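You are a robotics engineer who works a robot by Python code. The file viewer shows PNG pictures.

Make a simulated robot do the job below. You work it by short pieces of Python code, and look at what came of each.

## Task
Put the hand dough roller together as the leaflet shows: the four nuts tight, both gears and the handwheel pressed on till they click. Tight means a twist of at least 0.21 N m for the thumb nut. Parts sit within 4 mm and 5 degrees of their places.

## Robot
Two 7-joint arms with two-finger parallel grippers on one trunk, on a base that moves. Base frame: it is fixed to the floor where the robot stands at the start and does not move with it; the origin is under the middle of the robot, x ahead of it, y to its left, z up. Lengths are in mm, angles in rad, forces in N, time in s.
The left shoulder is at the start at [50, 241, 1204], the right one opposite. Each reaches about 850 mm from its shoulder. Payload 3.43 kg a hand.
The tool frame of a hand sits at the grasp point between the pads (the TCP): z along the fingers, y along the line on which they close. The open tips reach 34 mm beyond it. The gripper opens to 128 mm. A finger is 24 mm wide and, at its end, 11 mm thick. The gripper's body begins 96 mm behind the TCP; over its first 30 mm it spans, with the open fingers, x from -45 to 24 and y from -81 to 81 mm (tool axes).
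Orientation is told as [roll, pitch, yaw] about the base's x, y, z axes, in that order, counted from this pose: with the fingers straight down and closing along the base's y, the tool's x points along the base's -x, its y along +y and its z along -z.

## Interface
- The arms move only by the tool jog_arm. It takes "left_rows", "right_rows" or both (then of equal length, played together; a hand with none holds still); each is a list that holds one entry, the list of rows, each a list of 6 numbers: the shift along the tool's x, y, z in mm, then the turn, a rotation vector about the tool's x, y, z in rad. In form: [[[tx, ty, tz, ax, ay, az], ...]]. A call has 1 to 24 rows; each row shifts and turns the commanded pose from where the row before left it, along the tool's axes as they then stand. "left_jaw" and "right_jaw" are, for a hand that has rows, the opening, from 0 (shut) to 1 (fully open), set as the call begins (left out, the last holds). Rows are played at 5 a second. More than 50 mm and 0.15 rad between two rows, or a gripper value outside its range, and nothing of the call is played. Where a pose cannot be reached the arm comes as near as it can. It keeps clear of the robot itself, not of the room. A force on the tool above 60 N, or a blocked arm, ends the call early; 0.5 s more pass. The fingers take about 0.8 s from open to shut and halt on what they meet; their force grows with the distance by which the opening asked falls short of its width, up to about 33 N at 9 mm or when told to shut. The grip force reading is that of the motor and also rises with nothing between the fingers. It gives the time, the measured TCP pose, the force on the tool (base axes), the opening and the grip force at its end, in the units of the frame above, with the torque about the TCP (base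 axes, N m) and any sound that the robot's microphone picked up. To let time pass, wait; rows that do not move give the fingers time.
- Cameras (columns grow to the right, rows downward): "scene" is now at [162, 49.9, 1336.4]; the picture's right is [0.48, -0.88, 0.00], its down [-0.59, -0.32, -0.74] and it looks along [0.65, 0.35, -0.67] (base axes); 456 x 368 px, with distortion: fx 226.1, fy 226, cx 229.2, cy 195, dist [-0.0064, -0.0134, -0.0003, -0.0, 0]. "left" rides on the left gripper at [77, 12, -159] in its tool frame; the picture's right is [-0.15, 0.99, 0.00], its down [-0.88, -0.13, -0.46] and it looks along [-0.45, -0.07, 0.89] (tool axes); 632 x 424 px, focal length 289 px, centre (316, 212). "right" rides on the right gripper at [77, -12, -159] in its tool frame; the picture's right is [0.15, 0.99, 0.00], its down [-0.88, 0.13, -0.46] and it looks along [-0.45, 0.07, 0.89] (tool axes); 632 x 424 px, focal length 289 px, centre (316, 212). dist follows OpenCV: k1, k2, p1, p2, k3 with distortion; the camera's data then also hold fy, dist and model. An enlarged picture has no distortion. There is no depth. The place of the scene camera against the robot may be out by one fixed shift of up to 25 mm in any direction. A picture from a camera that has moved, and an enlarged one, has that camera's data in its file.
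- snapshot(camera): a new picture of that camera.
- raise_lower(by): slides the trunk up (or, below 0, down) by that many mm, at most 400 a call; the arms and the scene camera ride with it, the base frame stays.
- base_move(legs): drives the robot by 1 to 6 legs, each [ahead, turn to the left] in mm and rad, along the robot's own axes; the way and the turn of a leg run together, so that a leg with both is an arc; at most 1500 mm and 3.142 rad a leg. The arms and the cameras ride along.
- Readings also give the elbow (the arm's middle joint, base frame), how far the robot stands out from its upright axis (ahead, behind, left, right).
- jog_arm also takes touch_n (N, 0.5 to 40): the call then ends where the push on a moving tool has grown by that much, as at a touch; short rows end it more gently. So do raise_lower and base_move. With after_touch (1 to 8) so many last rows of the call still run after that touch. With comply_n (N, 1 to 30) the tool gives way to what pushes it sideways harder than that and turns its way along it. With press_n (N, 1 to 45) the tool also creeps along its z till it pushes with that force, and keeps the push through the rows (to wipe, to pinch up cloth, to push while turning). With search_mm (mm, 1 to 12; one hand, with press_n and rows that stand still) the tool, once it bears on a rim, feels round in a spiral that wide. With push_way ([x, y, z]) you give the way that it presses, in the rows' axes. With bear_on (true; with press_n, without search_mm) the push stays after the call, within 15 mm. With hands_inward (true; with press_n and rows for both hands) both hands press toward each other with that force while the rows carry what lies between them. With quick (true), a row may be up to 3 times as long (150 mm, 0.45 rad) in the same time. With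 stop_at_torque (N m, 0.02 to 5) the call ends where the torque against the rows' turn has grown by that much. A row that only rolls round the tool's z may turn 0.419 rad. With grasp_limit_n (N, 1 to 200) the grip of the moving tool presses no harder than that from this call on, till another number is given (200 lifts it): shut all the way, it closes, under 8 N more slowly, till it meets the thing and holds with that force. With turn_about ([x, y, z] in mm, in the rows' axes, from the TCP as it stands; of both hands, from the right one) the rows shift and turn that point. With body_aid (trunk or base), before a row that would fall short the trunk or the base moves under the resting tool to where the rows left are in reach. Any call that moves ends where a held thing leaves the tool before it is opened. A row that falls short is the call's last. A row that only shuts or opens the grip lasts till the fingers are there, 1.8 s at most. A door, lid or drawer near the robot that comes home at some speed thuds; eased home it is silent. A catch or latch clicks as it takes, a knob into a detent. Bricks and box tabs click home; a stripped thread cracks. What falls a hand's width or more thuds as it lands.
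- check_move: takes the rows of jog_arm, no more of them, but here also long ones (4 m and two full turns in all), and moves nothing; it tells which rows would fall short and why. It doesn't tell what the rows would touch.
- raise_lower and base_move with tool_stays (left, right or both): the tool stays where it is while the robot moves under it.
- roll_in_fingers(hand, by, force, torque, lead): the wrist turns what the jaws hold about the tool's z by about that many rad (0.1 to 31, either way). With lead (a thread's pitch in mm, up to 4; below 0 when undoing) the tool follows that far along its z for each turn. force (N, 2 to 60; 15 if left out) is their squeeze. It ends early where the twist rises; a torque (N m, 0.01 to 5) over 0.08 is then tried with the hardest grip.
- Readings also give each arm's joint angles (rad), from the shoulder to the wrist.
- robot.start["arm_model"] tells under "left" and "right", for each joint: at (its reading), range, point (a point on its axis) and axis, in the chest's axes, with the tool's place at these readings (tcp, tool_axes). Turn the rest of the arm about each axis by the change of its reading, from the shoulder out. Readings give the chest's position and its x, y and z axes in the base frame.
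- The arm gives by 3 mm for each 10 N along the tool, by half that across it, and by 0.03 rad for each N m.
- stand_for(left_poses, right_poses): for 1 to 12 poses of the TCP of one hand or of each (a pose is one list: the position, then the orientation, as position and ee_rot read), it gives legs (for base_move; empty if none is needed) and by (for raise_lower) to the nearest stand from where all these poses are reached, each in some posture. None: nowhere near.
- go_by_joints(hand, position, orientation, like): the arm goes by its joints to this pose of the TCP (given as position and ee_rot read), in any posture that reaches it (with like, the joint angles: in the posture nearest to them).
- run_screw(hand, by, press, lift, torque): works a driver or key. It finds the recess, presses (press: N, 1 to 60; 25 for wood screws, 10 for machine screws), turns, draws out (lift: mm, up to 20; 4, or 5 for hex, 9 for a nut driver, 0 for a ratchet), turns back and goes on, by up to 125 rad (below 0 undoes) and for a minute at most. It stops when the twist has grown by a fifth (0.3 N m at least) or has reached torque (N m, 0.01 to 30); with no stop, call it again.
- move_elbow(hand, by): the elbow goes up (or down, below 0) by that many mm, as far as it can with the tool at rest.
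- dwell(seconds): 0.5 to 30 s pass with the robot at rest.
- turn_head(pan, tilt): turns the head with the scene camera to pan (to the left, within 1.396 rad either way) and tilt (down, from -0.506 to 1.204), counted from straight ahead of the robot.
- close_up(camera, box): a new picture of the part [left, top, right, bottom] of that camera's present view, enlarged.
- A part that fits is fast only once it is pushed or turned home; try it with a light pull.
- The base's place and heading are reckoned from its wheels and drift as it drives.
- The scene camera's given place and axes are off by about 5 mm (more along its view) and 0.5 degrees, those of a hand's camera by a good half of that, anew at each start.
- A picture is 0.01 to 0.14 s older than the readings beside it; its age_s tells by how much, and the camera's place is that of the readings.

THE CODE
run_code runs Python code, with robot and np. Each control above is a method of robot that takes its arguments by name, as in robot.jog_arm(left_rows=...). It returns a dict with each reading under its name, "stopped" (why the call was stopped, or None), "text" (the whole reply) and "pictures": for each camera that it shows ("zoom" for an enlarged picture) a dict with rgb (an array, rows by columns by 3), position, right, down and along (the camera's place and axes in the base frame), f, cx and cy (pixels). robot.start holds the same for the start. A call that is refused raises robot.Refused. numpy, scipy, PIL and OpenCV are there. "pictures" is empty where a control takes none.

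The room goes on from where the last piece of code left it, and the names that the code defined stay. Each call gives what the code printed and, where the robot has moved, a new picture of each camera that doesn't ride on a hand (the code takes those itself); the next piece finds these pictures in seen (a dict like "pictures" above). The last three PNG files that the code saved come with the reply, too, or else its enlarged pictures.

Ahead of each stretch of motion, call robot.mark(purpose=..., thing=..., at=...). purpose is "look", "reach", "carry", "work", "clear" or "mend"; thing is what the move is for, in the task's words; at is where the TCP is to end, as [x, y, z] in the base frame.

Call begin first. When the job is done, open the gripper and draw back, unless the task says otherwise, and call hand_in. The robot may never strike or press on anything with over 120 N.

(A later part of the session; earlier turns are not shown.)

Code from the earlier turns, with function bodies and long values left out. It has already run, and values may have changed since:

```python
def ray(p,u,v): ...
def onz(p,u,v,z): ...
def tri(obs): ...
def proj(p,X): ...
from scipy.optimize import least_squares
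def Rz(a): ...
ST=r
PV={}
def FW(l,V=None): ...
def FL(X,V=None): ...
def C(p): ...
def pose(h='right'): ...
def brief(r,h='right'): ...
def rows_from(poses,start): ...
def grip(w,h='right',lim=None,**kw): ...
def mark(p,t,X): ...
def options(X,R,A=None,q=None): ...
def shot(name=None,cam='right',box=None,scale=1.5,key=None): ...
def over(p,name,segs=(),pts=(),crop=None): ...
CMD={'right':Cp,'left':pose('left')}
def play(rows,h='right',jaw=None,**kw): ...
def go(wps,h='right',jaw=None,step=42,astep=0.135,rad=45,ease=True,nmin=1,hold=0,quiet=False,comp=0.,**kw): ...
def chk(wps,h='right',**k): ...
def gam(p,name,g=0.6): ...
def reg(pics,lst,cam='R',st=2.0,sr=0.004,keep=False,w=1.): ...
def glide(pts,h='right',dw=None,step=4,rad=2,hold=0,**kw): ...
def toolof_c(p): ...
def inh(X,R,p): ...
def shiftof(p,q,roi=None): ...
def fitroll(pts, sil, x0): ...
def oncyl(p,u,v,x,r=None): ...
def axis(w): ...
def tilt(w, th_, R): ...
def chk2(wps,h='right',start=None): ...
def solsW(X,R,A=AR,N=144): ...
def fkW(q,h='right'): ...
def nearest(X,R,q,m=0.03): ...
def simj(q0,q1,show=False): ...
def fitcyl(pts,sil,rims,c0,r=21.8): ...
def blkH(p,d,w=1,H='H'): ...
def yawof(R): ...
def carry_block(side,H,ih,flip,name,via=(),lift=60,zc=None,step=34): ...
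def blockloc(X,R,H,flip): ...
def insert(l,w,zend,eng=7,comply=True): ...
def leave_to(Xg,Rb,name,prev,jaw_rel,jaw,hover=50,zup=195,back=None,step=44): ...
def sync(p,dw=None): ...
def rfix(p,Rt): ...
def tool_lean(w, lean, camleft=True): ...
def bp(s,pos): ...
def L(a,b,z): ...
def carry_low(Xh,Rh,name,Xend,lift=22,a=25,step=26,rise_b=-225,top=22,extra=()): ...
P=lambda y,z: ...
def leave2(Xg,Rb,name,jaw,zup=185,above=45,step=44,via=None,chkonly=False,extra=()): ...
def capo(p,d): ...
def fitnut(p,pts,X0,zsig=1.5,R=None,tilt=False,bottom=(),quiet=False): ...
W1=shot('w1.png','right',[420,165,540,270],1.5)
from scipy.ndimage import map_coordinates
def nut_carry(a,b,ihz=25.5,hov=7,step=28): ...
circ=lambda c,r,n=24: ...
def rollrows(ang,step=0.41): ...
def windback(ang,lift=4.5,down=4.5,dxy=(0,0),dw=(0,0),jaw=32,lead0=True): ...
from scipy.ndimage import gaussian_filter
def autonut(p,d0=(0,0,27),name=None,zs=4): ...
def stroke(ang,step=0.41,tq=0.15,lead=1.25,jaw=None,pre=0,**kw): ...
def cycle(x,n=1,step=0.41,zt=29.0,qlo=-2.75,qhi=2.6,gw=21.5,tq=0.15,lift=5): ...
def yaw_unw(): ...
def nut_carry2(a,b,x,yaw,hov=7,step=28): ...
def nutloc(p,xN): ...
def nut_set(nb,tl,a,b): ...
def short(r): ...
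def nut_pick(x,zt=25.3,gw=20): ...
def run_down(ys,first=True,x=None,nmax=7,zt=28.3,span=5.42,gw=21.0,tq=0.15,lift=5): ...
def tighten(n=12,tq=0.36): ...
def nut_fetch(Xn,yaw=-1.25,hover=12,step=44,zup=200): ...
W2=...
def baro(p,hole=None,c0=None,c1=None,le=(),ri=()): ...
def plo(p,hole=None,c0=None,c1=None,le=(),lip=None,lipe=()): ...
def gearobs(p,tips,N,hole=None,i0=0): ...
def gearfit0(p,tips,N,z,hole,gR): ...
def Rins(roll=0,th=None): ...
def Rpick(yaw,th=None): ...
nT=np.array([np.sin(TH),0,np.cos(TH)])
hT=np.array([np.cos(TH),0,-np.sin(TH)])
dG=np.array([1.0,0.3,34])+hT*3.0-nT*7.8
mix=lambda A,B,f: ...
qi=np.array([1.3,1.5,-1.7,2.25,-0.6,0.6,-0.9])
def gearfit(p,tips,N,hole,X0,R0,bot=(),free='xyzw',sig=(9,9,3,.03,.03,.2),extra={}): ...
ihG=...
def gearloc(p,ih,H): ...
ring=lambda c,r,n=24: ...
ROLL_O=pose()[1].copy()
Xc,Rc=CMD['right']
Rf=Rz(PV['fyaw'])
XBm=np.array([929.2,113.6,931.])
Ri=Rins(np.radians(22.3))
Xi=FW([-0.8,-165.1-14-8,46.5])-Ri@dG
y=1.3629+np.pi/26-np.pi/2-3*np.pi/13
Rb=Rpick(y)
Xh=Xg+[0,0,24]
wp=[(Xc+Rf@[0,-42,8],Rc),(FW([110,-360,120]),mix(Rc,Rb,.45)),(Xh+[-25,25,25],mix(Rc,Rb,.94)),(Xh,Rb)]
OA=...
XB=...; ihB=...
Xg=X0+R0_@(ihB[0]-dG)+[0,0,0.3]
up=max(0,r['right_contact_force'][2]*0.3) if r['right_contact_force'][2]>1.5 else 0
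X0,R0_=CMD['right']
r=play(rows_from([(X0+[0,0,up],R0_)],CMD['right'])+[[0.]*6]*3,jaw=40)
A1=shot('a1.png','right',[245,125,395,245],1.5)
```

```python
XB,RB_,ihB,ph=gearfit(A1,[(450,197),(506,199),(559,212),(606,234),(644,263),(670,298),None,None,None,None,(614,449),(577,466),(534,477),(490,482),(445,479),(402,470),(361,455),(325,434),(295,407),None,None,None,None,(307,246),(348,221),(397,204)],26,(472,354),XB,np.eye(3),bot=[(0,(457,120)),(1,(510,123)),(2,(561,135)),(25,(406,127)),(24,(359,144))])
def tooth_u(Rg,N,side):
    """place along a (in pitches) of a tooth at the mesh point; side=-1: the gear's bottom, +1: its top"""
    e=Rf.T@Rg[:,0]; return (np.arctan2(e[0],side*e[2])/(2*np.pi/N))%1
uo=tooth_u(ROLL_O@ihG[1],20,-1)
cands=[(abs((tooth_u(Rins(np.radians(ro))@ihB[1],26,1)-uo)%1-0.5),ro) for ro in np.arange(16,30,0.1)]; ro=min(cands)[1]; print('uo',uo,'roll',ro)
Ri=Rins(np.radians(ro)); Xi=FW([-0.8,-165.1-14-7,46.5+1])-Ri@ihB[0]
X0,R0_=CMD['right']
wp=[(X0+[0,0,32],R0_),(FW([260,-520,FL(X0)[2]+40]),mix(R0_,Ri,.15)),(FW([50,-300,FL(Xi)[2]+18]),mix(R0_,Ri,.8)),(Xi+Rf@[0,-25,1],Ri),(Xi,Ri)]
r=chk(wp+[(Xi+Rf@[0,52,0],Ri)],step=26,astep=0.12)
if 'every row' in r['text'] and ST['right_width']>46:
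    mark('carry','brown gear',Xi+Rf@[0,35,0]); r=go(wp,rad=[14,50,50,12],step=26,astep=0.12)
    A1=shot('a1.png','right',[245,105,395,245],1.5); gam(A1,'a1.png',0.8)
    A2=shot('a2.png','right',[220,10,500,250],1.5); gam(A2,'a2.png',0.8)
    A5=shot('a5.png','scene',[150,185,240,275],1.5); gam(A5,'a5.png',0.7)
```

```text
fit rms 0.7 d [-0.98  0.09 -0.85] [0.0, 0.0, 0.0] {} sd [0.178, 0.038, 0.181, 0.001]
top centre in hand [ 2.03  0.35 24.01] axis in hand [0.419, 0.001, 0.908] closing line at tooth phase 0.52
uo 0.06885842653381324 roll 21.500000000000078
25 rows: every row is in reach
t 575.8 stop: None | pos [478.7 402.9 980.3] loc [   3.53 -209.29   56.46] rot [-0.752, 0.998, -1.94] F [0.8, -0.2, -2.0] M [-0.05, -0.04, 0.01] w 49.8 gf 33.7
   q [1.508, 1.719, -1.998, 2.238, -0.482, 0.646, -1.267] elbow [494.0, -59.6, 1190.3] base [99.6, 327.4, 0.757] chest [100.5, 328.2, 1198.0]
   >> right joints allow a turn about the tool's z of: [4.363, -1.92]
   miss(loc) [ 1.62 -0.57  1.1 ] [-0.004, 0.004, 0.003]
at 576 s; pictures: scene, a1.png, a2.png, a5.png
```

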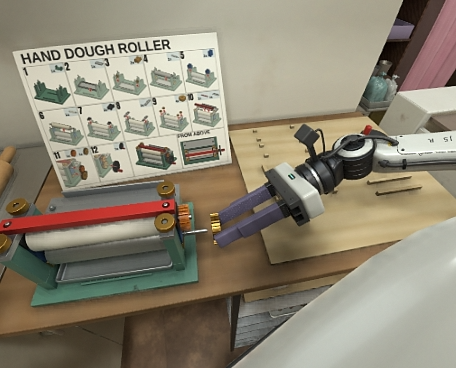

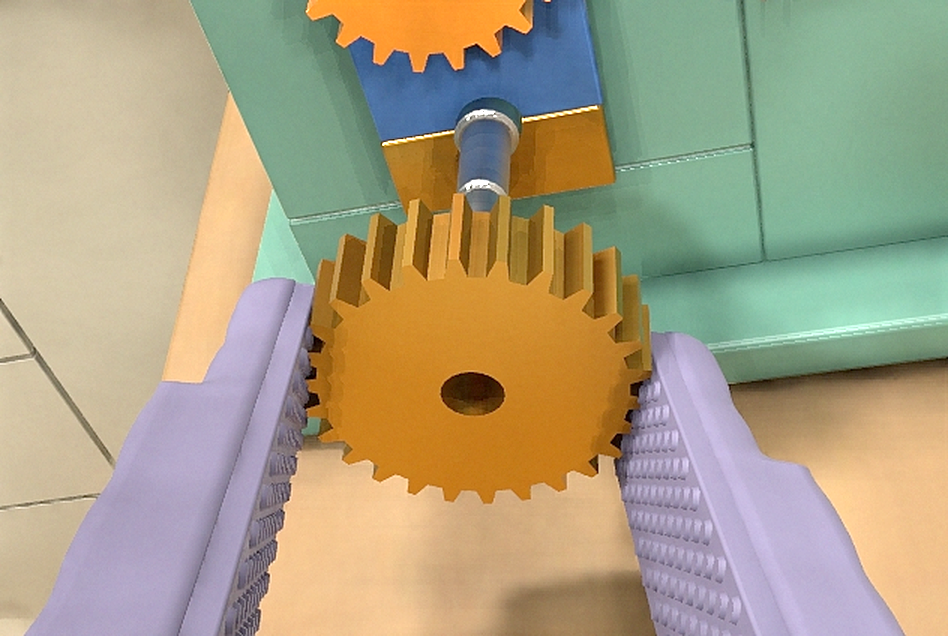

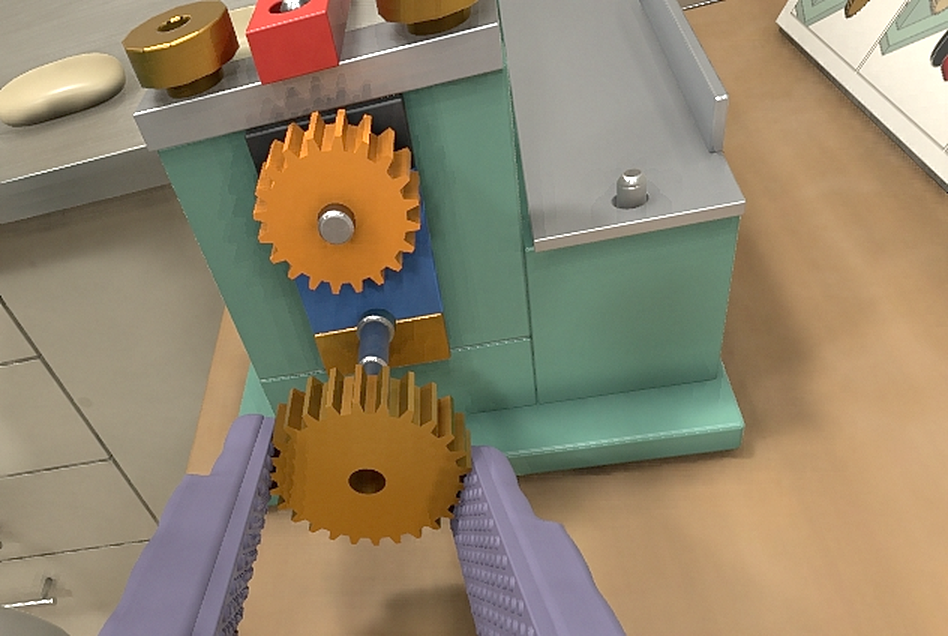

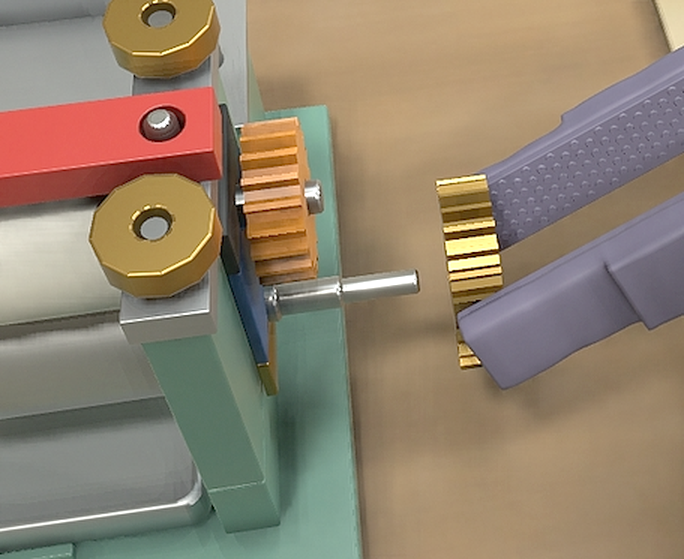

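```python
reg([A1,A2],[(A2,'ap,-sb,zpin',632,173),(A2,'ab2,-br,0',745,425),(A1,'a2,RO,0',764,261),(A1,'a2,RO,zsl',752,146),(A1,'-a2,RO,zsl',290,220),(A2,'-1-cL,-110-cW,121.9',133,114),(A2,'-1+cL,-110.9-cW,121.9',499,22)])
Xt,Rt=toolof_c(A1); q=proj(C(A1),Xt+Rt@ihB[0]); print('hole should be at',q)
gi,gn=gearloc(A1,ihB,14)
over(A1,'ov.png',segs=[ring([-.8,-125.5,46.5],6),ring([-.8,-142.7,46.5],4.6),ring([-.8,-165.1,46.5],3.55)])
c=C(A1)
def onb(c,q,b):
    o,d=ray(c,*q); o=FL(o); d=Rf.T@d; return o+d*(b-o[1])/d[1]
T=[onb(c,q,-140.3) for q in[(380,64),(418,72),(458,69),(496,56),(526,33)]]; print(T,[round(np.arctan2(t[0],93.3-t[2])/(np.pi/10),2) for t in T],'brown',tooth_u(Rt@ihB[1],26,1))
reg([A5],[(A5,'-sa,-sb,zs',154,228),(A5,'sa,-sb,zs',161,18),(A5,'ab2,-br,0',327,105),(A5,'-a2,RO,0',280,524),(A5,'-1-cL,-110-cW,121.9',211,311)],cam='S1')
over(A5,'ov1.png',segs=[ring(gi,27.2),ring(gi+[0,-14,0],27.2),ring(gi,4.85),ring([-.8,-165.1,46.5],3.55),ring([-.8,-142.7,46.5],4.6)])
```

```text
rms 1.98
  off  a2,RO,zsl (752, 146) [ 1.1  -4.24]
  off  -a2,RO,zsl (290, 220) [-3.93 -1.4 ]
h46 cam shift loc [ 0.11 -1.   -0.8 ] rot [0.0017, 0.0003, -0.0003]
hole should be at [472.59 394.6 ]
outer face [  -0.2  -187.91   47.06] inner face [  -0.22 -173.91   47.02] axis [-0.001, 1.0, -0.003]
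[array([ -10.9 , -140.3 ,   75.82]), array([  -5.31, -140.3 ,   73.12]), array([   1.14, -140.3 ,   72.32]), array([   7.63, -140.3 ,   73.38]), array([  13.11, -140.3 ,   76.39])] [np.float64(-1.77), np.float64(-0.82), np.float64(0.17), np.float64(1.16), np.float64(2.1)] brown 0.5837950218291938
rms 1.03
h47 cam shift loc [ 0.53 -0.21 -0.85] rot [-0.0002, -0.0013, -0.0017]
at 576 s; pictures: ov.png, ov1.png
```

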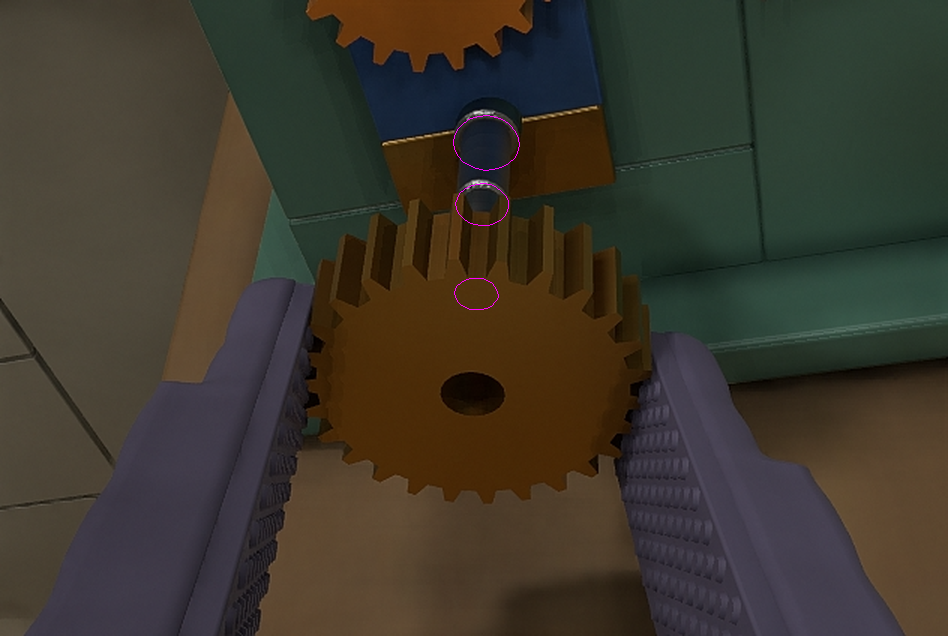

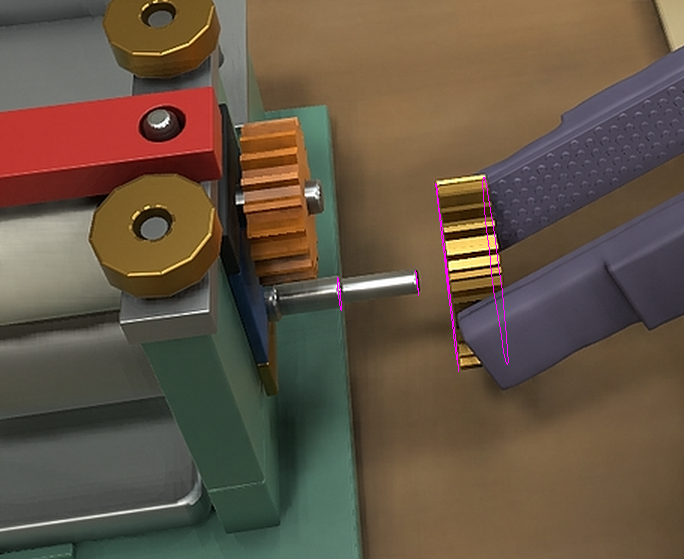

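```python
r=glide([(-0.45,4,-0.3),(-0.45,40,-0.3)],dw=[0,0.018,0],touch_n=4,step=4.5)
A1=shot('a1.png','right',[245,105,395,245],1.5); gam(A1,'a1.png',0.8)
A5=shot('a5.png','scene',[150,185,240,275],1.5); gam(A5,'a5.png',0.7)
```

```text
t 578.2 stop: stopped in row 9 (right hand): the force on the tool changed by as much as was asked; the commanded pose now lies on the row's line, as far along as the tool got | pos [468.1 432.9 979.8] loc [   2.13 -177.51   55.96] rot [-0.777, 0.991, -1.963] F [0.5, -1.3, -1.7] M [-0.04, 0.0, 0.0] w 49.8 gf 33.0
   q [1.491, 1.604, -1.99, 2.251, -0.473, 0.529, -1.22] elbow [520.2, -29.2, 1188.2] base [99.6, 327.5, 0.757] chest [100.6, 328.1, 1198.0]
   >> right joints allow a turn about the tool's z of: [4.189, -1.745]
   >> stopped in row 9 (right hand): the force on the tool changed by as much as was asked; the commanded pose now lies on the row's line, as far along as the tool got
   moved(loc) [-1.4  31.79 -0.5 ] [0.003, 0.015, -0.002] F loc [ 0.1  -1.39 -1.7 ] M loc [-0.04  0.01  0.  ]
at 578 s; pictures: scene, a1.png, a5.png
```

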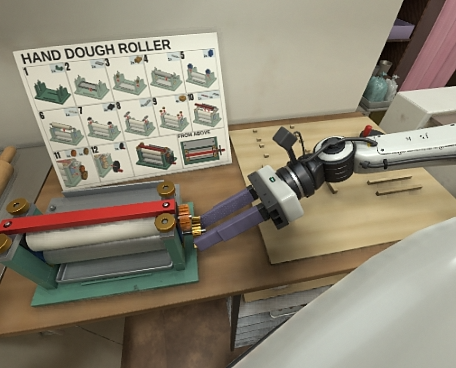

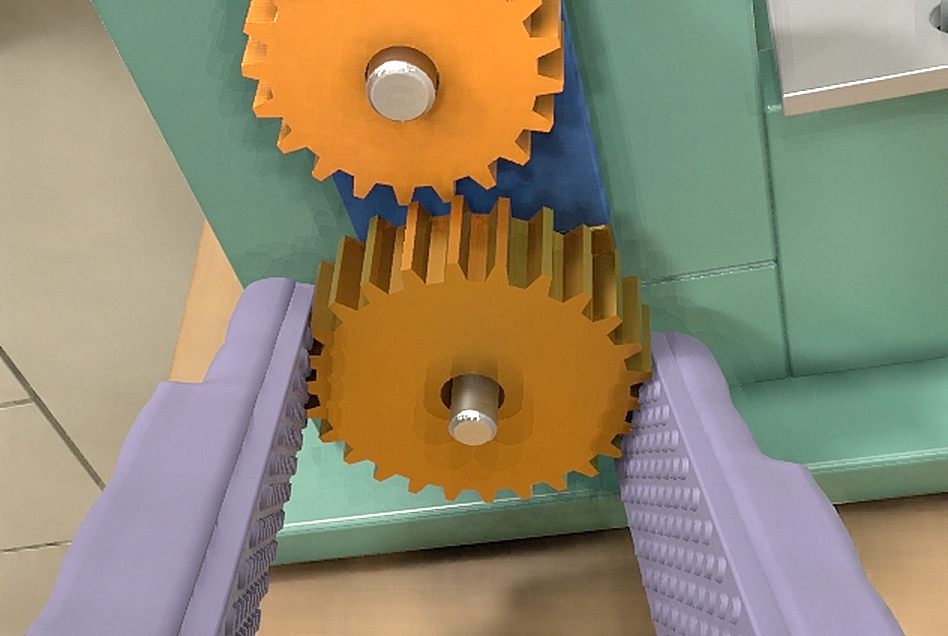

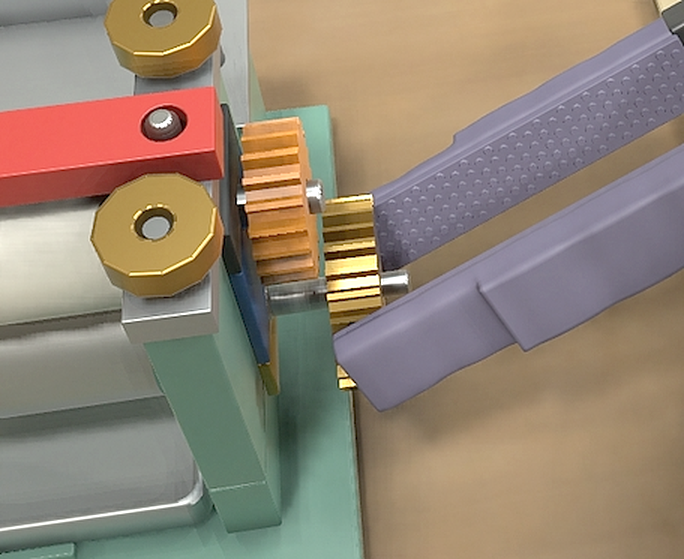

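```python
mark('work','brown gear',pose()[0]+Rf@[0,19,0])
r=glide([(0.8,-0.8,0.1),(0.8,12,0.1)],touch_n=8,step=2.5,rad=0)
A1=shot('a1.png','right',[245,105,395,245],1.5); gam(A1,'a1.png',0.8)
A5=shot('a5.png','scene',[150,185,240,275],1.5); gam(A5,'a5.png',0.7)
```

```text
t 579.8 stop: None | pos [465.5 444.9 980.1] loc [   3.14 -165.27   56.26] rot [-0.777, 0.995, -1.965] F [3.6, -0.4, 0.6] M [-0.02, -0.01, -0.07] w 49.8 gf 32.5
   q [1.487, 1.564, -1.984, 2.255, -0.476, 0.489, -1.199] elbow [530.4, -21.6, 1187.9] base [99.6, 327.4, 0.757] chest [100.6, 328.1, 1198.0]
   >> right joints allow a turn about the tool's z of: [4.189, -1.745]
   moved(loc) [ 1.01 12.24  0.3 ] [0.003, -0.003, -0.002] F loc [ 3.33 -1.43  0.6 ] M loc [-0.02 -0.   -0.07]
at 580 s; pictures: scene, a1.png, a5.png
```

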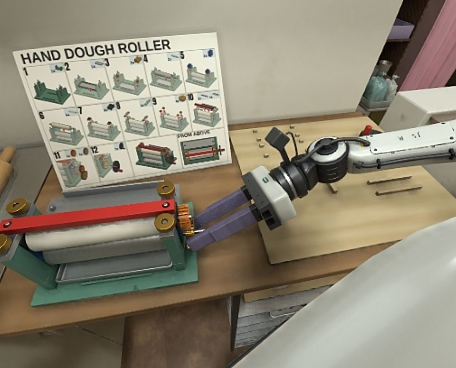

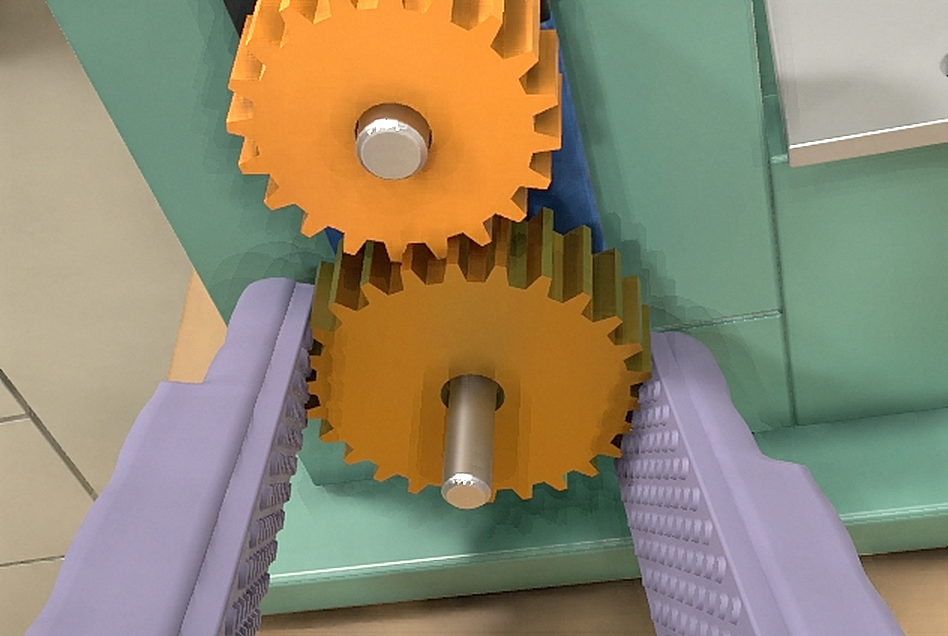

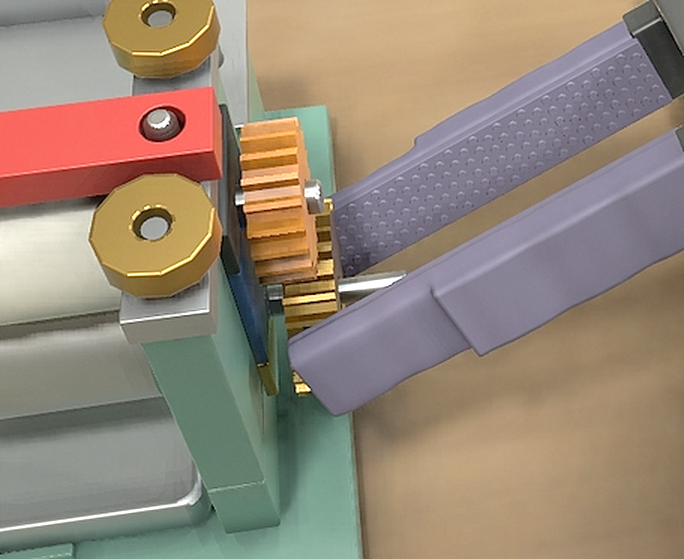

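```python
r=glide([(0.7,13.5,0)],touch_n=14,step=2.5)
A1=shot('a1.png','right',[245,105,395,245],1.5); gam(A1,'a1.png',0.8)
A5=shot('a5.png','scene',[150,185,240,275],1.5); gam(A5,'a5.png',0.7)
```

```text
t 581.6 stop: stopped in row 6 (right hand): the force on the tool changed by as much as was asked; the commanded pose now lies on the row's line, as far along as the tool got | pos [463.  451.5 979.7] loc [   2.67 -158.23   55.86] rot [-0.779, 0.989, -1.966] F [2.3, -3.6, 0.4] M [-0.04, 0.03, -0.09] w 49.9 gf 32.5
   q [1.482, 1.541, -1.976, 2.255, -0.482, 0.471, -1.183] elbow [532.4, -18.4, 1188.9] base [99.6, 327.5, 0.757] chest [100.5, 327.8, 1198.0]
   >> right joints allow a turn about the tool's z of: [4.189, -1.745]
   >> heard: snap
   >> stopped in row 6 (right hand): the force on the tool changed by as much as was asked; the commanded pose now lies on the row's line, as far along as the tool got
   moved(loc) [-0.47  7.04 -0.4 ] [-0.004, 0.005, 0.001] F loc [ 1.15 -4.11  0.4 ] M loc [-0.03  0.04 -0.09]
at 582 s; pictures: scene, a1.png, a5.png
```

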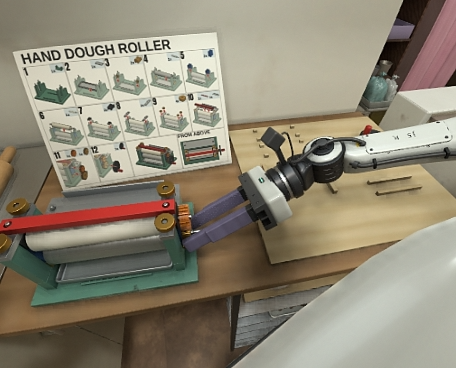

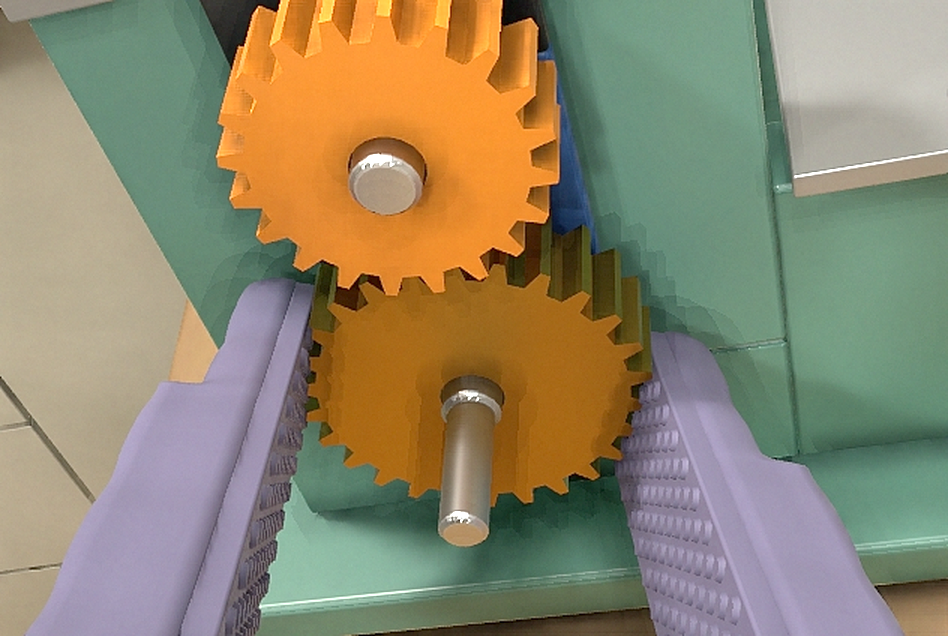

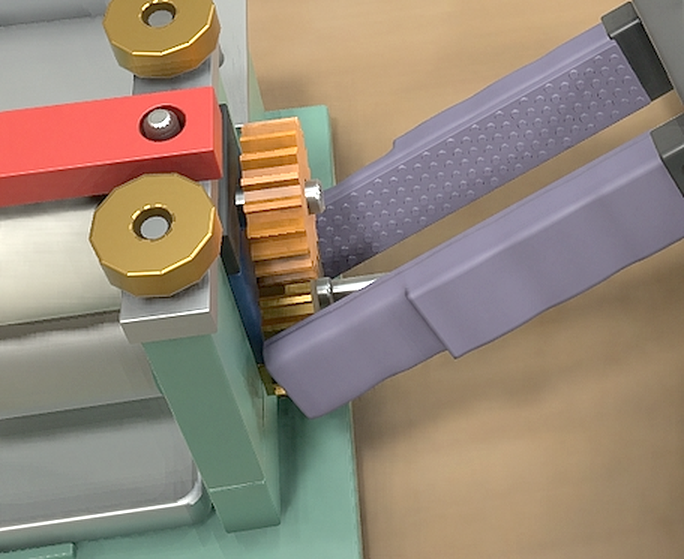

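```python
r=glide([(0.3,-6.5,0)],step=3.3,hold=2)
A1=shot('a1.png','right',[245,105,395,245],1.5); gam(A1,'a1.png',0.8)
# handwheel from two earlier views
Xw,e=tri([(C(W1),467,352),(C(W2),641,289)]); print('wheel hole',Xw,e)
Xk_,e=tri([(C(W1),600,272),(C(W2),731,278)]); print('handle top',Xk_,e,np.linalg.norm((Xk_-Xw)[:2]),np.arctan2(*(Xk_-Xw)[1::-1]))
c=C(W1); print('rim r',[round(np.linalg.norm((onz(c,*q,Xw[2])-Xw)[:2]),1) for q in[(762,260),(400,581),(181,390),(560,87),(600,510),(300,180)]])
for h in(6,8,10,12): print(h,[round(np.linalg.norm((onz(c,*q,Xw[2]-h)-Xw)[:2]),1) for q in[(162,370),(500,66),(290,165)]])
print('hole',np.linalg.norm(onz(c,439,357,Xw[2])-onz(c,496,347,Xw[2])),'hub',np.linalg.norm(onz(c,389,370,Xw[2])-onz(c,546,335,Xw[2])))
```

```text
t 582.5 stop: None | pos [464.3 447.4 980.5] loc [   2.72 -162.53   56.66] rot [-0.778, 0.994, -1.965] F [-0.1, 2.8, -0.1] M [-0.03, 0.01, -0.07] w 49.9 gf 32.6
   q [1.477, 1.559, -1.974, 2.255, -0.475, 0.485, -1.199] elbow [531.4, -23.5, 1186.6] base [99.6, 327.4, 0.757] chest [100.3, 328.6, 1198.0]
   >> right joints allow a turn about the tool's z of: [4.189, -1.745]
   moved(loc) [ 0.05 -4.3   0.8 ] [0.004, -0.004, 0.0] F loc [ 0.72  2.71 -0.1 ] M loc [-0.03  0.02 -0.07]
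wheel hole [856.44  33.04 935.12] [0.3, 0.3]
handle top [857.46  63.44 967.24] [1.4, 1.4] 30.420467653363993 1.5372320381184275
rim r [np.float64(40.2), np.float64(39.9), np.float64(39.6), np.float64(39.9), np.float64(38.3), np.float64(39.3)]
6 [np.float64(40.2), np.float64(40.6), np.float64(38.2)]
8 [np.float64(39.5), np.float64(39.8), np.float64(36.8)]
10 [np.float64(38.8), np.float64(39.1), np.float64(35.5)]
12 [np.float64(38.2), np.float64(38.4), np.float64(34.2)]
hole 7.850696826992299 hub 21.605233514835092
at 583 s; pictures: scene, a1.png
```

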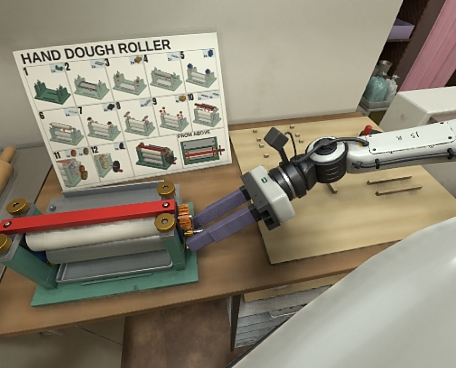

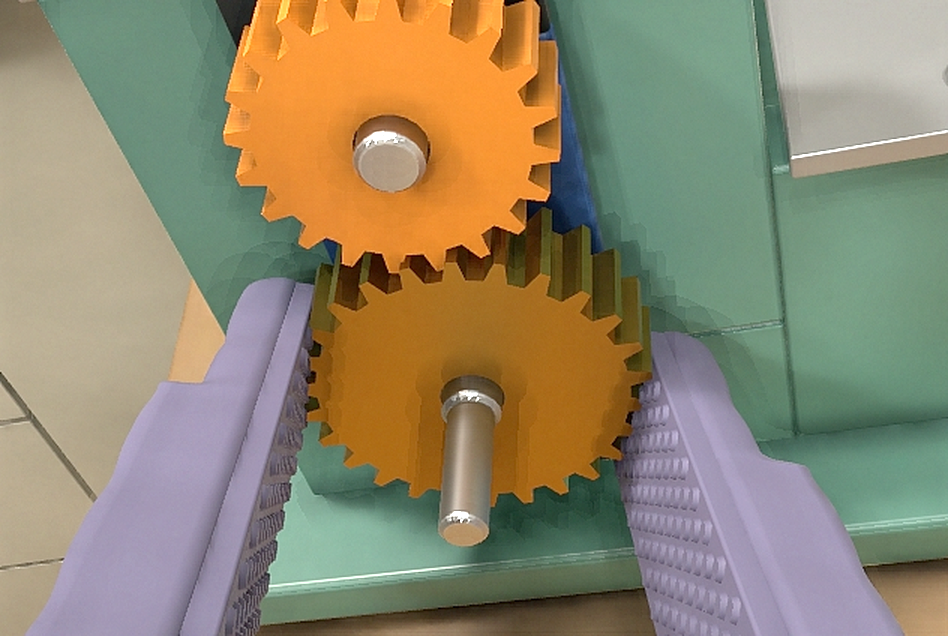

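```python
dW=np.array([1.0,0.3,34])+hT*2.0-nT*10.3
Rb=Rpick(-0.9); Xg=Xw-Rb@dW; Xh=Xg+[0,0,28]; Xc,Rc=CMD['right']
Ri=Rins(np.radians(22)); Xi=FW([-0.6,-167-17.5-8,46.7])-Ri@dW
wp=[(Xc+Rf@[0,-48,8],Rc),(FW([90,-380,100]),mix(Rc,Rb,.5)),(Xh+[-35,35,28],mix(Rc,Rb,.94)),(Xh,Rb)]
r=chk(wp+[(Xg,Rb),(Xg+[0,0,35],Rb),((Xg+Xi)/2+[0,0,35],mix(Rb,Ri,.5)),(Xi+Rf@[0,-30,10],Ri),(Xi,Ri),(Xi+Rf@[0,38,0],Ri)])
if 'every row' in r['text']:
    mark('clear','brown gear',wp[0][0]); grip(63)
    mark('reach','handwheel',Xg); r=go(wp,jaw=98,rad=[20,80,25],astep=0.14)
    A1=shot('a1.png','right',[225,105,415,255],1.5); gam(A1,'a1.png',0.55)
    A5=shot('a5.png','scene',[150,185,240,275],1.5); gam(A5,'a5.png',0.7)
```

```text
32 rows: every row is in reach
t 583.4 stop: None | pos [464.3 446.1 980.3] loc [   2.34 -163.77   56.46] rot [-0.778, 0.994, -1.965] F [-0.3, -0.2, 0.9] M [0.0, -0.02, 0.03] w 62.9 gf 0.1
   q [1.477, 1.562, -1.974, 2.253, -0.475, 0.489, -1.201] elbow [532.4, -24.4, 1188.3] base [99.6, 327.4, 0.757] chest [100.4, 328.2, 1198.0]
   >> right joints allow a turn about the tool's z of: [4.189, -1.745]
t 587.2 stop: None | pos [851.8  43.6 984.3] loc [ 255.78 -661.7    60.46] rot [0.002, -0.431, -0.899] F [0.2, 0.3, -0.1] M [0.0, -0.01, -0.01] w 97.8 gf 0.1
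   q [1.299, 1.583, -1.302, 1.395, -1.995, 1.525, -1.662] elbow [527.5, -24.0, 1196.4] base [99.6, 327.4, 0.757] chest [100.4, 328.2, 1198.0]
   >> right joints allow a turn about the tool's z of: [4.538, -1.222]
   miss(loc) [3.12 0.9  0.24] [0.006, 0.0, 0.002]
at 587 s; pictures: scene, a1.png, a5.png
```

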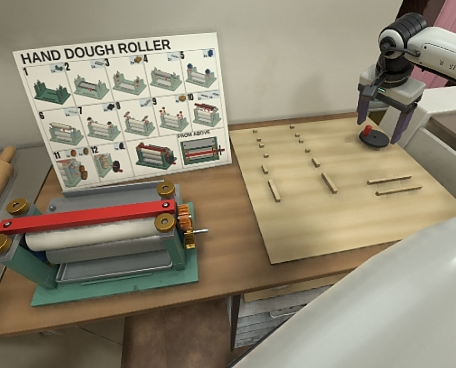

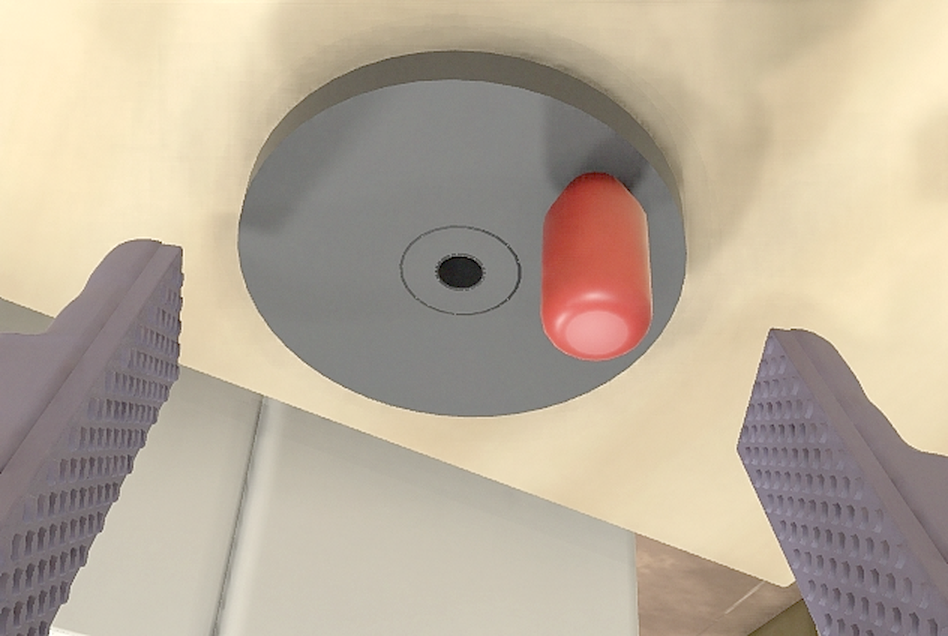

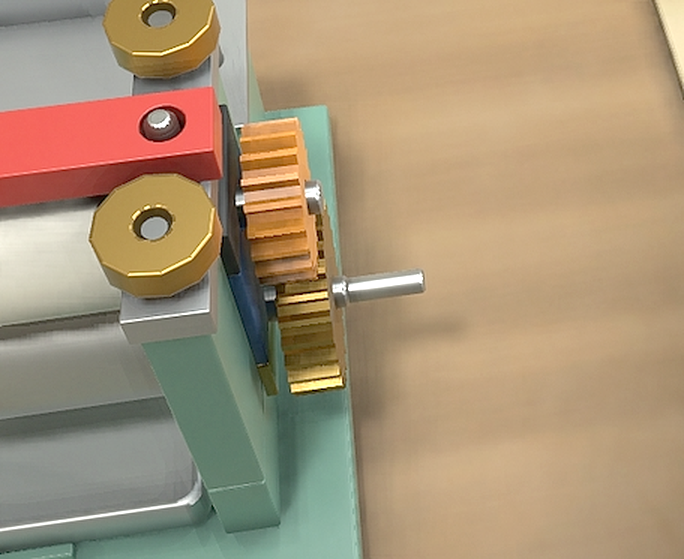

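```python
def wheelfit(p,hole,rim,X0,n0=np.array([0,0,1.]),R=39.6,tilt=False,bot=()):
    c=C(p); e1=np.cross(n0,[0.3,0.9,0.1]); e1/=np.linalg.norm(e1); e2=np.cross(n0,e1)
    def un(x):
        n=n0+(x[3]*e1+x[4]*e2 if tilt else 0); return X0+x[:3],n/np.linalg.norm(n)
    def f(x):
        X,n=un(x); out=list(proj(c,X)-hole)
        for h,pts in((0,rim),(x[5],bot)):
            for q in pts:
                o,d=ray(c,*q); P_=o+d*((X-n*h-o)@n)/(d@n); out.append((np.linalg.norm(P_-X+n*h)-R)*5)
        return np.array(out+[x[3]/.05,x[4]/.05,(x[5]-7.5)/3])
    s=least_squares(f,np.r_[0,0,0,0,0,7.5],loss='soft_l1',f_scale=2); X,n=un(s.x); Xt,Rt=toolof_c(p); d=Rt.T@(X-Xt)
    print('res',s.fun.round(1).tolist(),'thick',s.x[5].round(1),'centre',X,'in hand',d,'axis',(-Rt.T@n).round(3).tolist())
    nz=Rt.T@n; ex=np.cross([0,1,0],nz); ex/=np.linalg.norm(ex); return X,(d,np.stack([ex,np.cross(nz,ex),nz],1))
Xw,ihW=wheelfit(A1,(460,272),[(238,240),(452,80),(686,250),(470,416),(300,357),(600,387)],Xw,bot=[(455,50)])
X0,R0_=CMD['right']; Xg=X0+R0_@(ihW[0]-dW)
r=go([(Xg+[0,0,10],R0_),(Xg,R0_)],jaw=92,step=6,rad=3,ease=False,touch_n=4)
up=max(0,r['right_contact_force'][2]*0.3) if r['right_contact_force'][2]>1.5 else 0
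X0,R0_=CMD['right']
r=play(rows_from([(X0+[0,0,up],R0_)],CMD['right'])+[[0.]*6]*3,jaw=69); brief(r)
A1=shot('a1.png','right',[225,115,415,255],1.5); gam(A1,'a1.png',0.55)
```

```text
res [1.1, -0.0, 0.2, 0.3, -0.6, -0.2, -1.4, 1.9, 0.0, 0.0, 0.0, 0.2] thick 8.0 centre [856.12  32.26 936.22] in hand [10.   -2.5  48.26] axis [0.417, -0.002, 0.909]
t 588.7 stop: None | pos [849.1  40.7 955.2] loc [ 252.35 -663.69   31.36] rot [0.002, -0.431, -0.899] F [-0.2, 0.0, 0.3] M [-0.02, 0.0, -0.02] w 91.5 gf 0.0
   q [1.243, 1.592, -1.342, 1.407, -1.981, 1.44, -1.62] elbow [523.8, -29.6, 1199.6] base [99.6, 327.4, 0.757] chest [100.5, 328.2, 1198.0]
   >> right joints allow a turn about the tool's z of: [4.538, -1.396]
   miss(loc) [ 2.35 -0.19 -1.83] [0.006, 0.0, 0.002]
t 590.1 stop: None | pos [848.9  40.7 955.2] loc [ 252.16 -663.63   31.36] rot [0.002, -0.431, -0.899] F [0.4, 0.2, 0.7] M [-0.05, -0.01, -0.03] w 77.1 gf 27.1
   q [1.243, 1.592, -1.342, 1.407, -1.981, 1.44, -1.62] elbow [523.8, -29.6, 1199.6] base [99.6, 327.4, 0.757] chest [100.4, 328.2, 1198.0]
   >> right joints allow a turn about the tool's z of: [4.538, -1.396]
at 590 s; pictures: scene, a1.png
```

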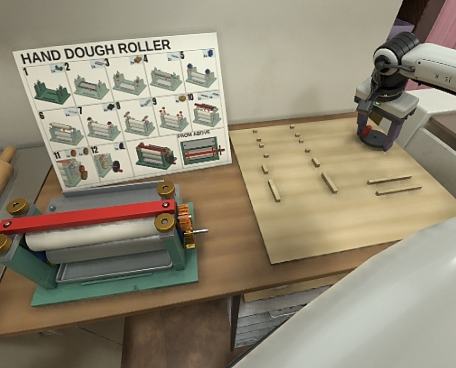

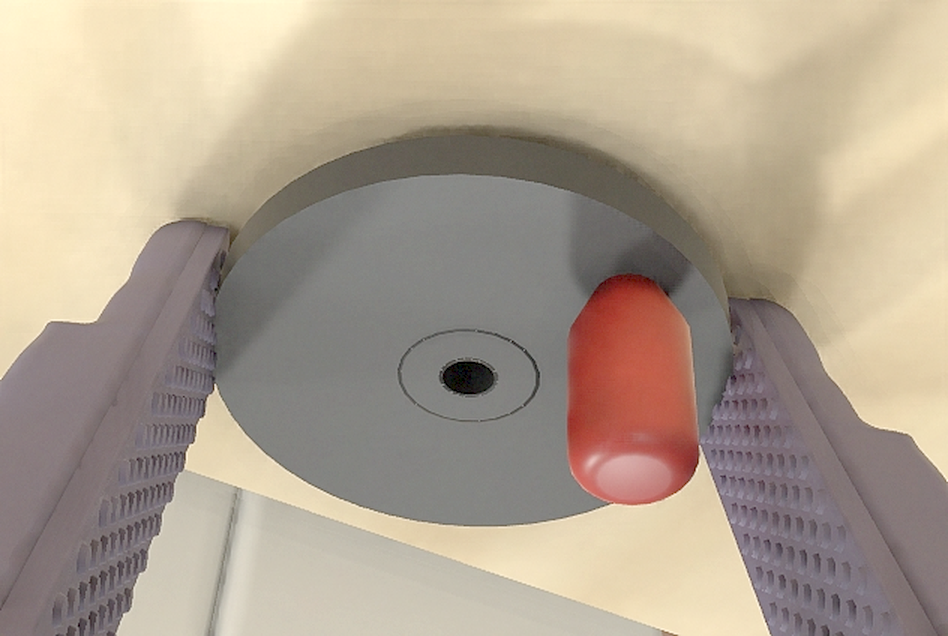

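```python
def rimedges(p,X,n,R=39.6,w=7,skip=()):
    c=C(p); a=gaussian_filter(np.log(np.asarray(p['rgb']).astype(float)+8),(1,1,0)); Xt,Rt=toolof_c(p); e1=np.cross(Rt[:,1],n); e1/=np.linalg.norm(e1); e2=np.cross(n,e1); out=[]
    for t in np.radians(list(range(-55,56,10))+list(range(125,236,10))):
        q=proj(c,X+R*(e1*np.cos(t)+e2*np.sin(t))); q2=proj(c,X+(R+1)*(e1*np.cos(t)+e2*np.sin(t))); d=(q2-q)/np.linalg.norm(q2-q)
        if any(b[0]<q[0]<b[2] and b[1]<q[1]<b[3] for b in skip): continue
        s=np.arange(-w,w+.1,.25); v=np.stack([map_coordinates(a[...,k],(q+s[:,None]*d).T[::-1],order=1) for k in range(3)],1); g=np.linalg.norm(np.gradient(v,axis=0),axis=1); i=g.argmax()
        if g[i]>0.012 and 2<i<len(s)-3: out.append(tuple(q+s[i]*d))
    return out
Xw,ihW=wheelfit(A1,(468,377),[(452,174),(480,526),(270,460),(590,511)],Xw)
E=rimedges(A1,Xw,np.array([0,0,1.]),skip=[(560,260,710,520)]); Xw,ihW=wheelfit(A1,(468,377),E,Xw,tilt=True); WG=A1
Ri=Rins(np.radians(22)); Xi=FW([-0.6,-167-18-7,46.7])-Ri@ihW[0]
X0,R0_=CMD['right']
wp=[(X0+[0,0,30],R0_),(FW([190,-560,FL(X0)[2]+42]),mix(R0_,Ri,.15)),(FW([40,-315,FL(Xi)[2]+24]),mix(R0_,Ri,.8)),(Xi+Rf@[0,-25,1],Ri),(Xi,Ri)]
r=chk(wp+[(Xi+Rf@[0,38,0],Ri)],step=26,astep=0.12)
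if 'every row' in r['text'] and ST['right_width']>74:
    mark('carry','handwheel',Xi+Rf@[0,15,0]); r=go(wp,rad=[14,50,50,12],step=26,astep=0.12)
    A1=shot('a1.png','right',[225,115,415,255],1.5); gam(A1,'a1.png',0.55)
    A2=shot('a2.png','right',[220,0,500,240],1.5); gam(A2,'a2.png',0.8)
    A5=shot('a5.png','scene',[150,185,240,275],1.5); gam(A5,'a5.png',0.7)
```

```text
res [-0.9, 0.3, -0.4, -0.9, 1.5, -0.0, 0.0, 0.0, 0.0] thick 7.5 centre [854.61  33.19 935.55] in hand [-1.49 -0.01 21.18] axis [0.418, 0.0, 0.908]
res [0.4, 0.6, 0.0, 0.1, 0.4, -0.5, -0.1, -0.0, -0.2, 0.3, 0.4, -0.2, 0.5, 0.1, 0.2, -0.0, -0.5, -0.2, -0.0, -0.1, -0.1, 0.0, 0.0, 0.0, 0.0] thick 7.5 centre [854.92  33.14 935.37] in hand [-1.63  0.2  21.44] axis [0.419, 0.001, 0.908]
24 rows: every row is in reach
t 595.2 stop: None | pos [478.7 401.7 979.2] loc [   3.19 -210.44   55.36] rot [-0.765, 0.999, -1.949] F [-0.4, -0.7, -1.3] M [-0.01, -0.03, -0.01] w 77.1 gf 27.1
   q [1.281, 1.703, -1.798, 2.234, -0.412, 0.63, -1.332] elbow [496.8, -53.4, 1198.8] base [99.6, 327.4, 0.757] chest [100.4, 328.1, 1198.1]
   >> right joints allow a turn about the tool's z of: [4.363, -1.745]
   miss(loc) [ 0.03  0.3  -1.18] [0.002, 0.0, 0.005]
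at 595 s; pictures: scene, a1.png, a2.png, a5.png
```

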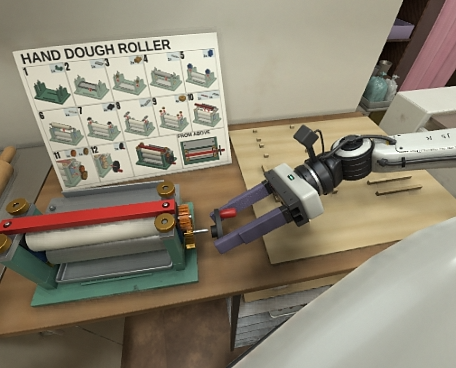

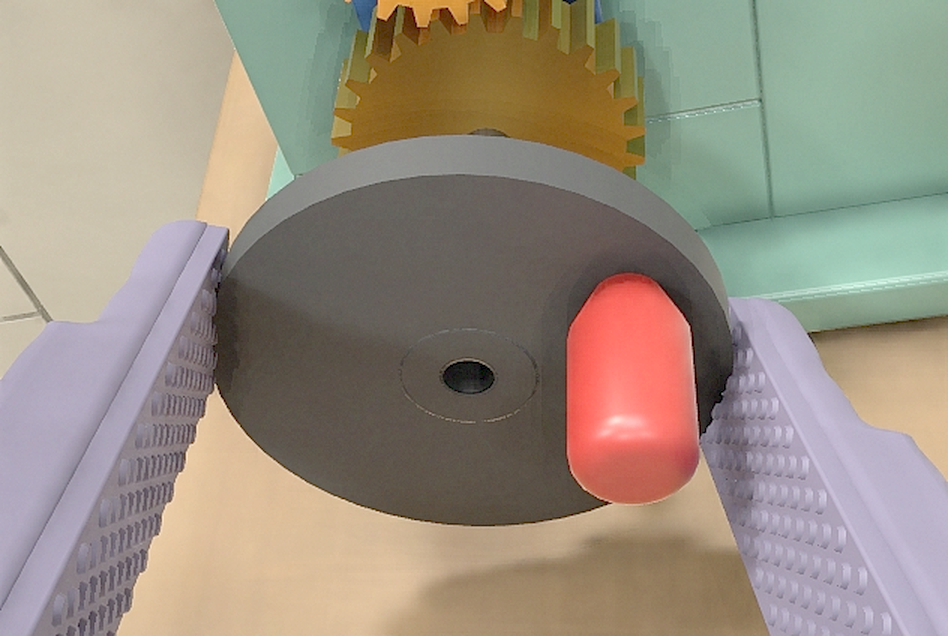

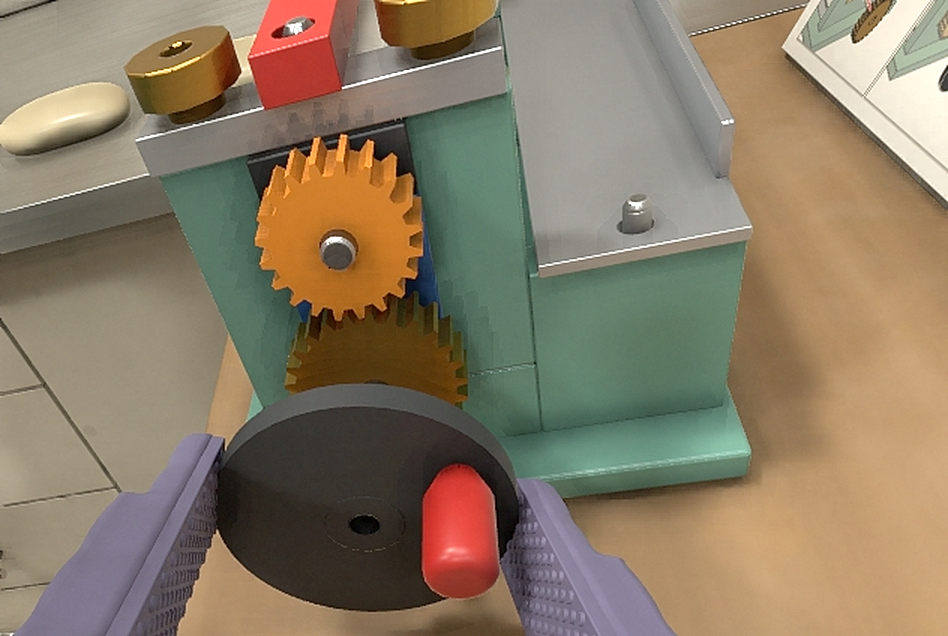

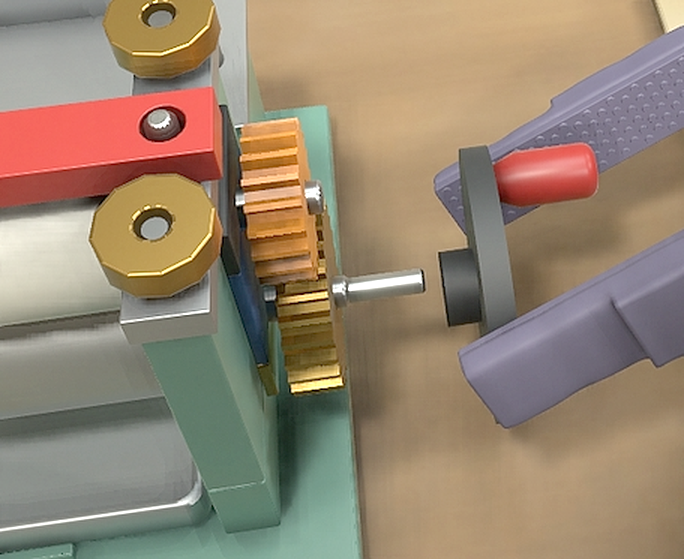

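```python
reg([A1,A2],[(A2,'ap,-sb,zpin',637,198),(A2,'ab2,-br,0',751,452),(A1,'a2,RO,0',773,217),(A1,'a2,RO,zsl',760,99),(A2,'-1-cL,-110-cW,121.9',137,140),(A2,'-1+cL,-110.9-cW,121.9',503,46),(A2,'0,-144.3,93.3',338,255)])
gi,gn=gearloc(A1,ihW,18)
A6=shot('a6.png','scene',[180,210,235,255],1.5)
reg([A5,A6],[(A5,'-sa,-sb,zs',154,228),(A5,'sa,-sb,zs',161,18),(A5,'ab2,-br,0',327,105),(A5,'-a2,RO,0',280,524),(A5,'-1-cL,-110-cW,121.9',211,311)],cam='S1')
gam(A6,'a6.png',0.7)
over(A6,'ov1.png',segs=[ring(gi,10.8),ring(gi+[0,-10,0],10.8),ring(gi+[0,-10,0],39.6),ring(gi+[0,-18,0],39.6),ring([-.8,-167,46.5],3.55),ring([-.8,-144.6,46.5],4.6)])
```

```text
rms 1.43
  off  a2,RO,zsl (760, 99) [ 0.73 -3.48]
h48 cam shift loc [-0.47 -1.23  0.08] rot [0.0021, -0.0009, -0.0023]
outer face [  -2.23 -191.34   44.43] inner face [  -2.31 -173.34   44.44] axis [-0.004, 1.0, 0.001]
rms 1.04
h49 cam shift loc [ 0.69 -0.2  -0.92] rot [-0.0002, -0.0013, -0.0018]
at 595 s; pictures: a6.png, ov1.png
```

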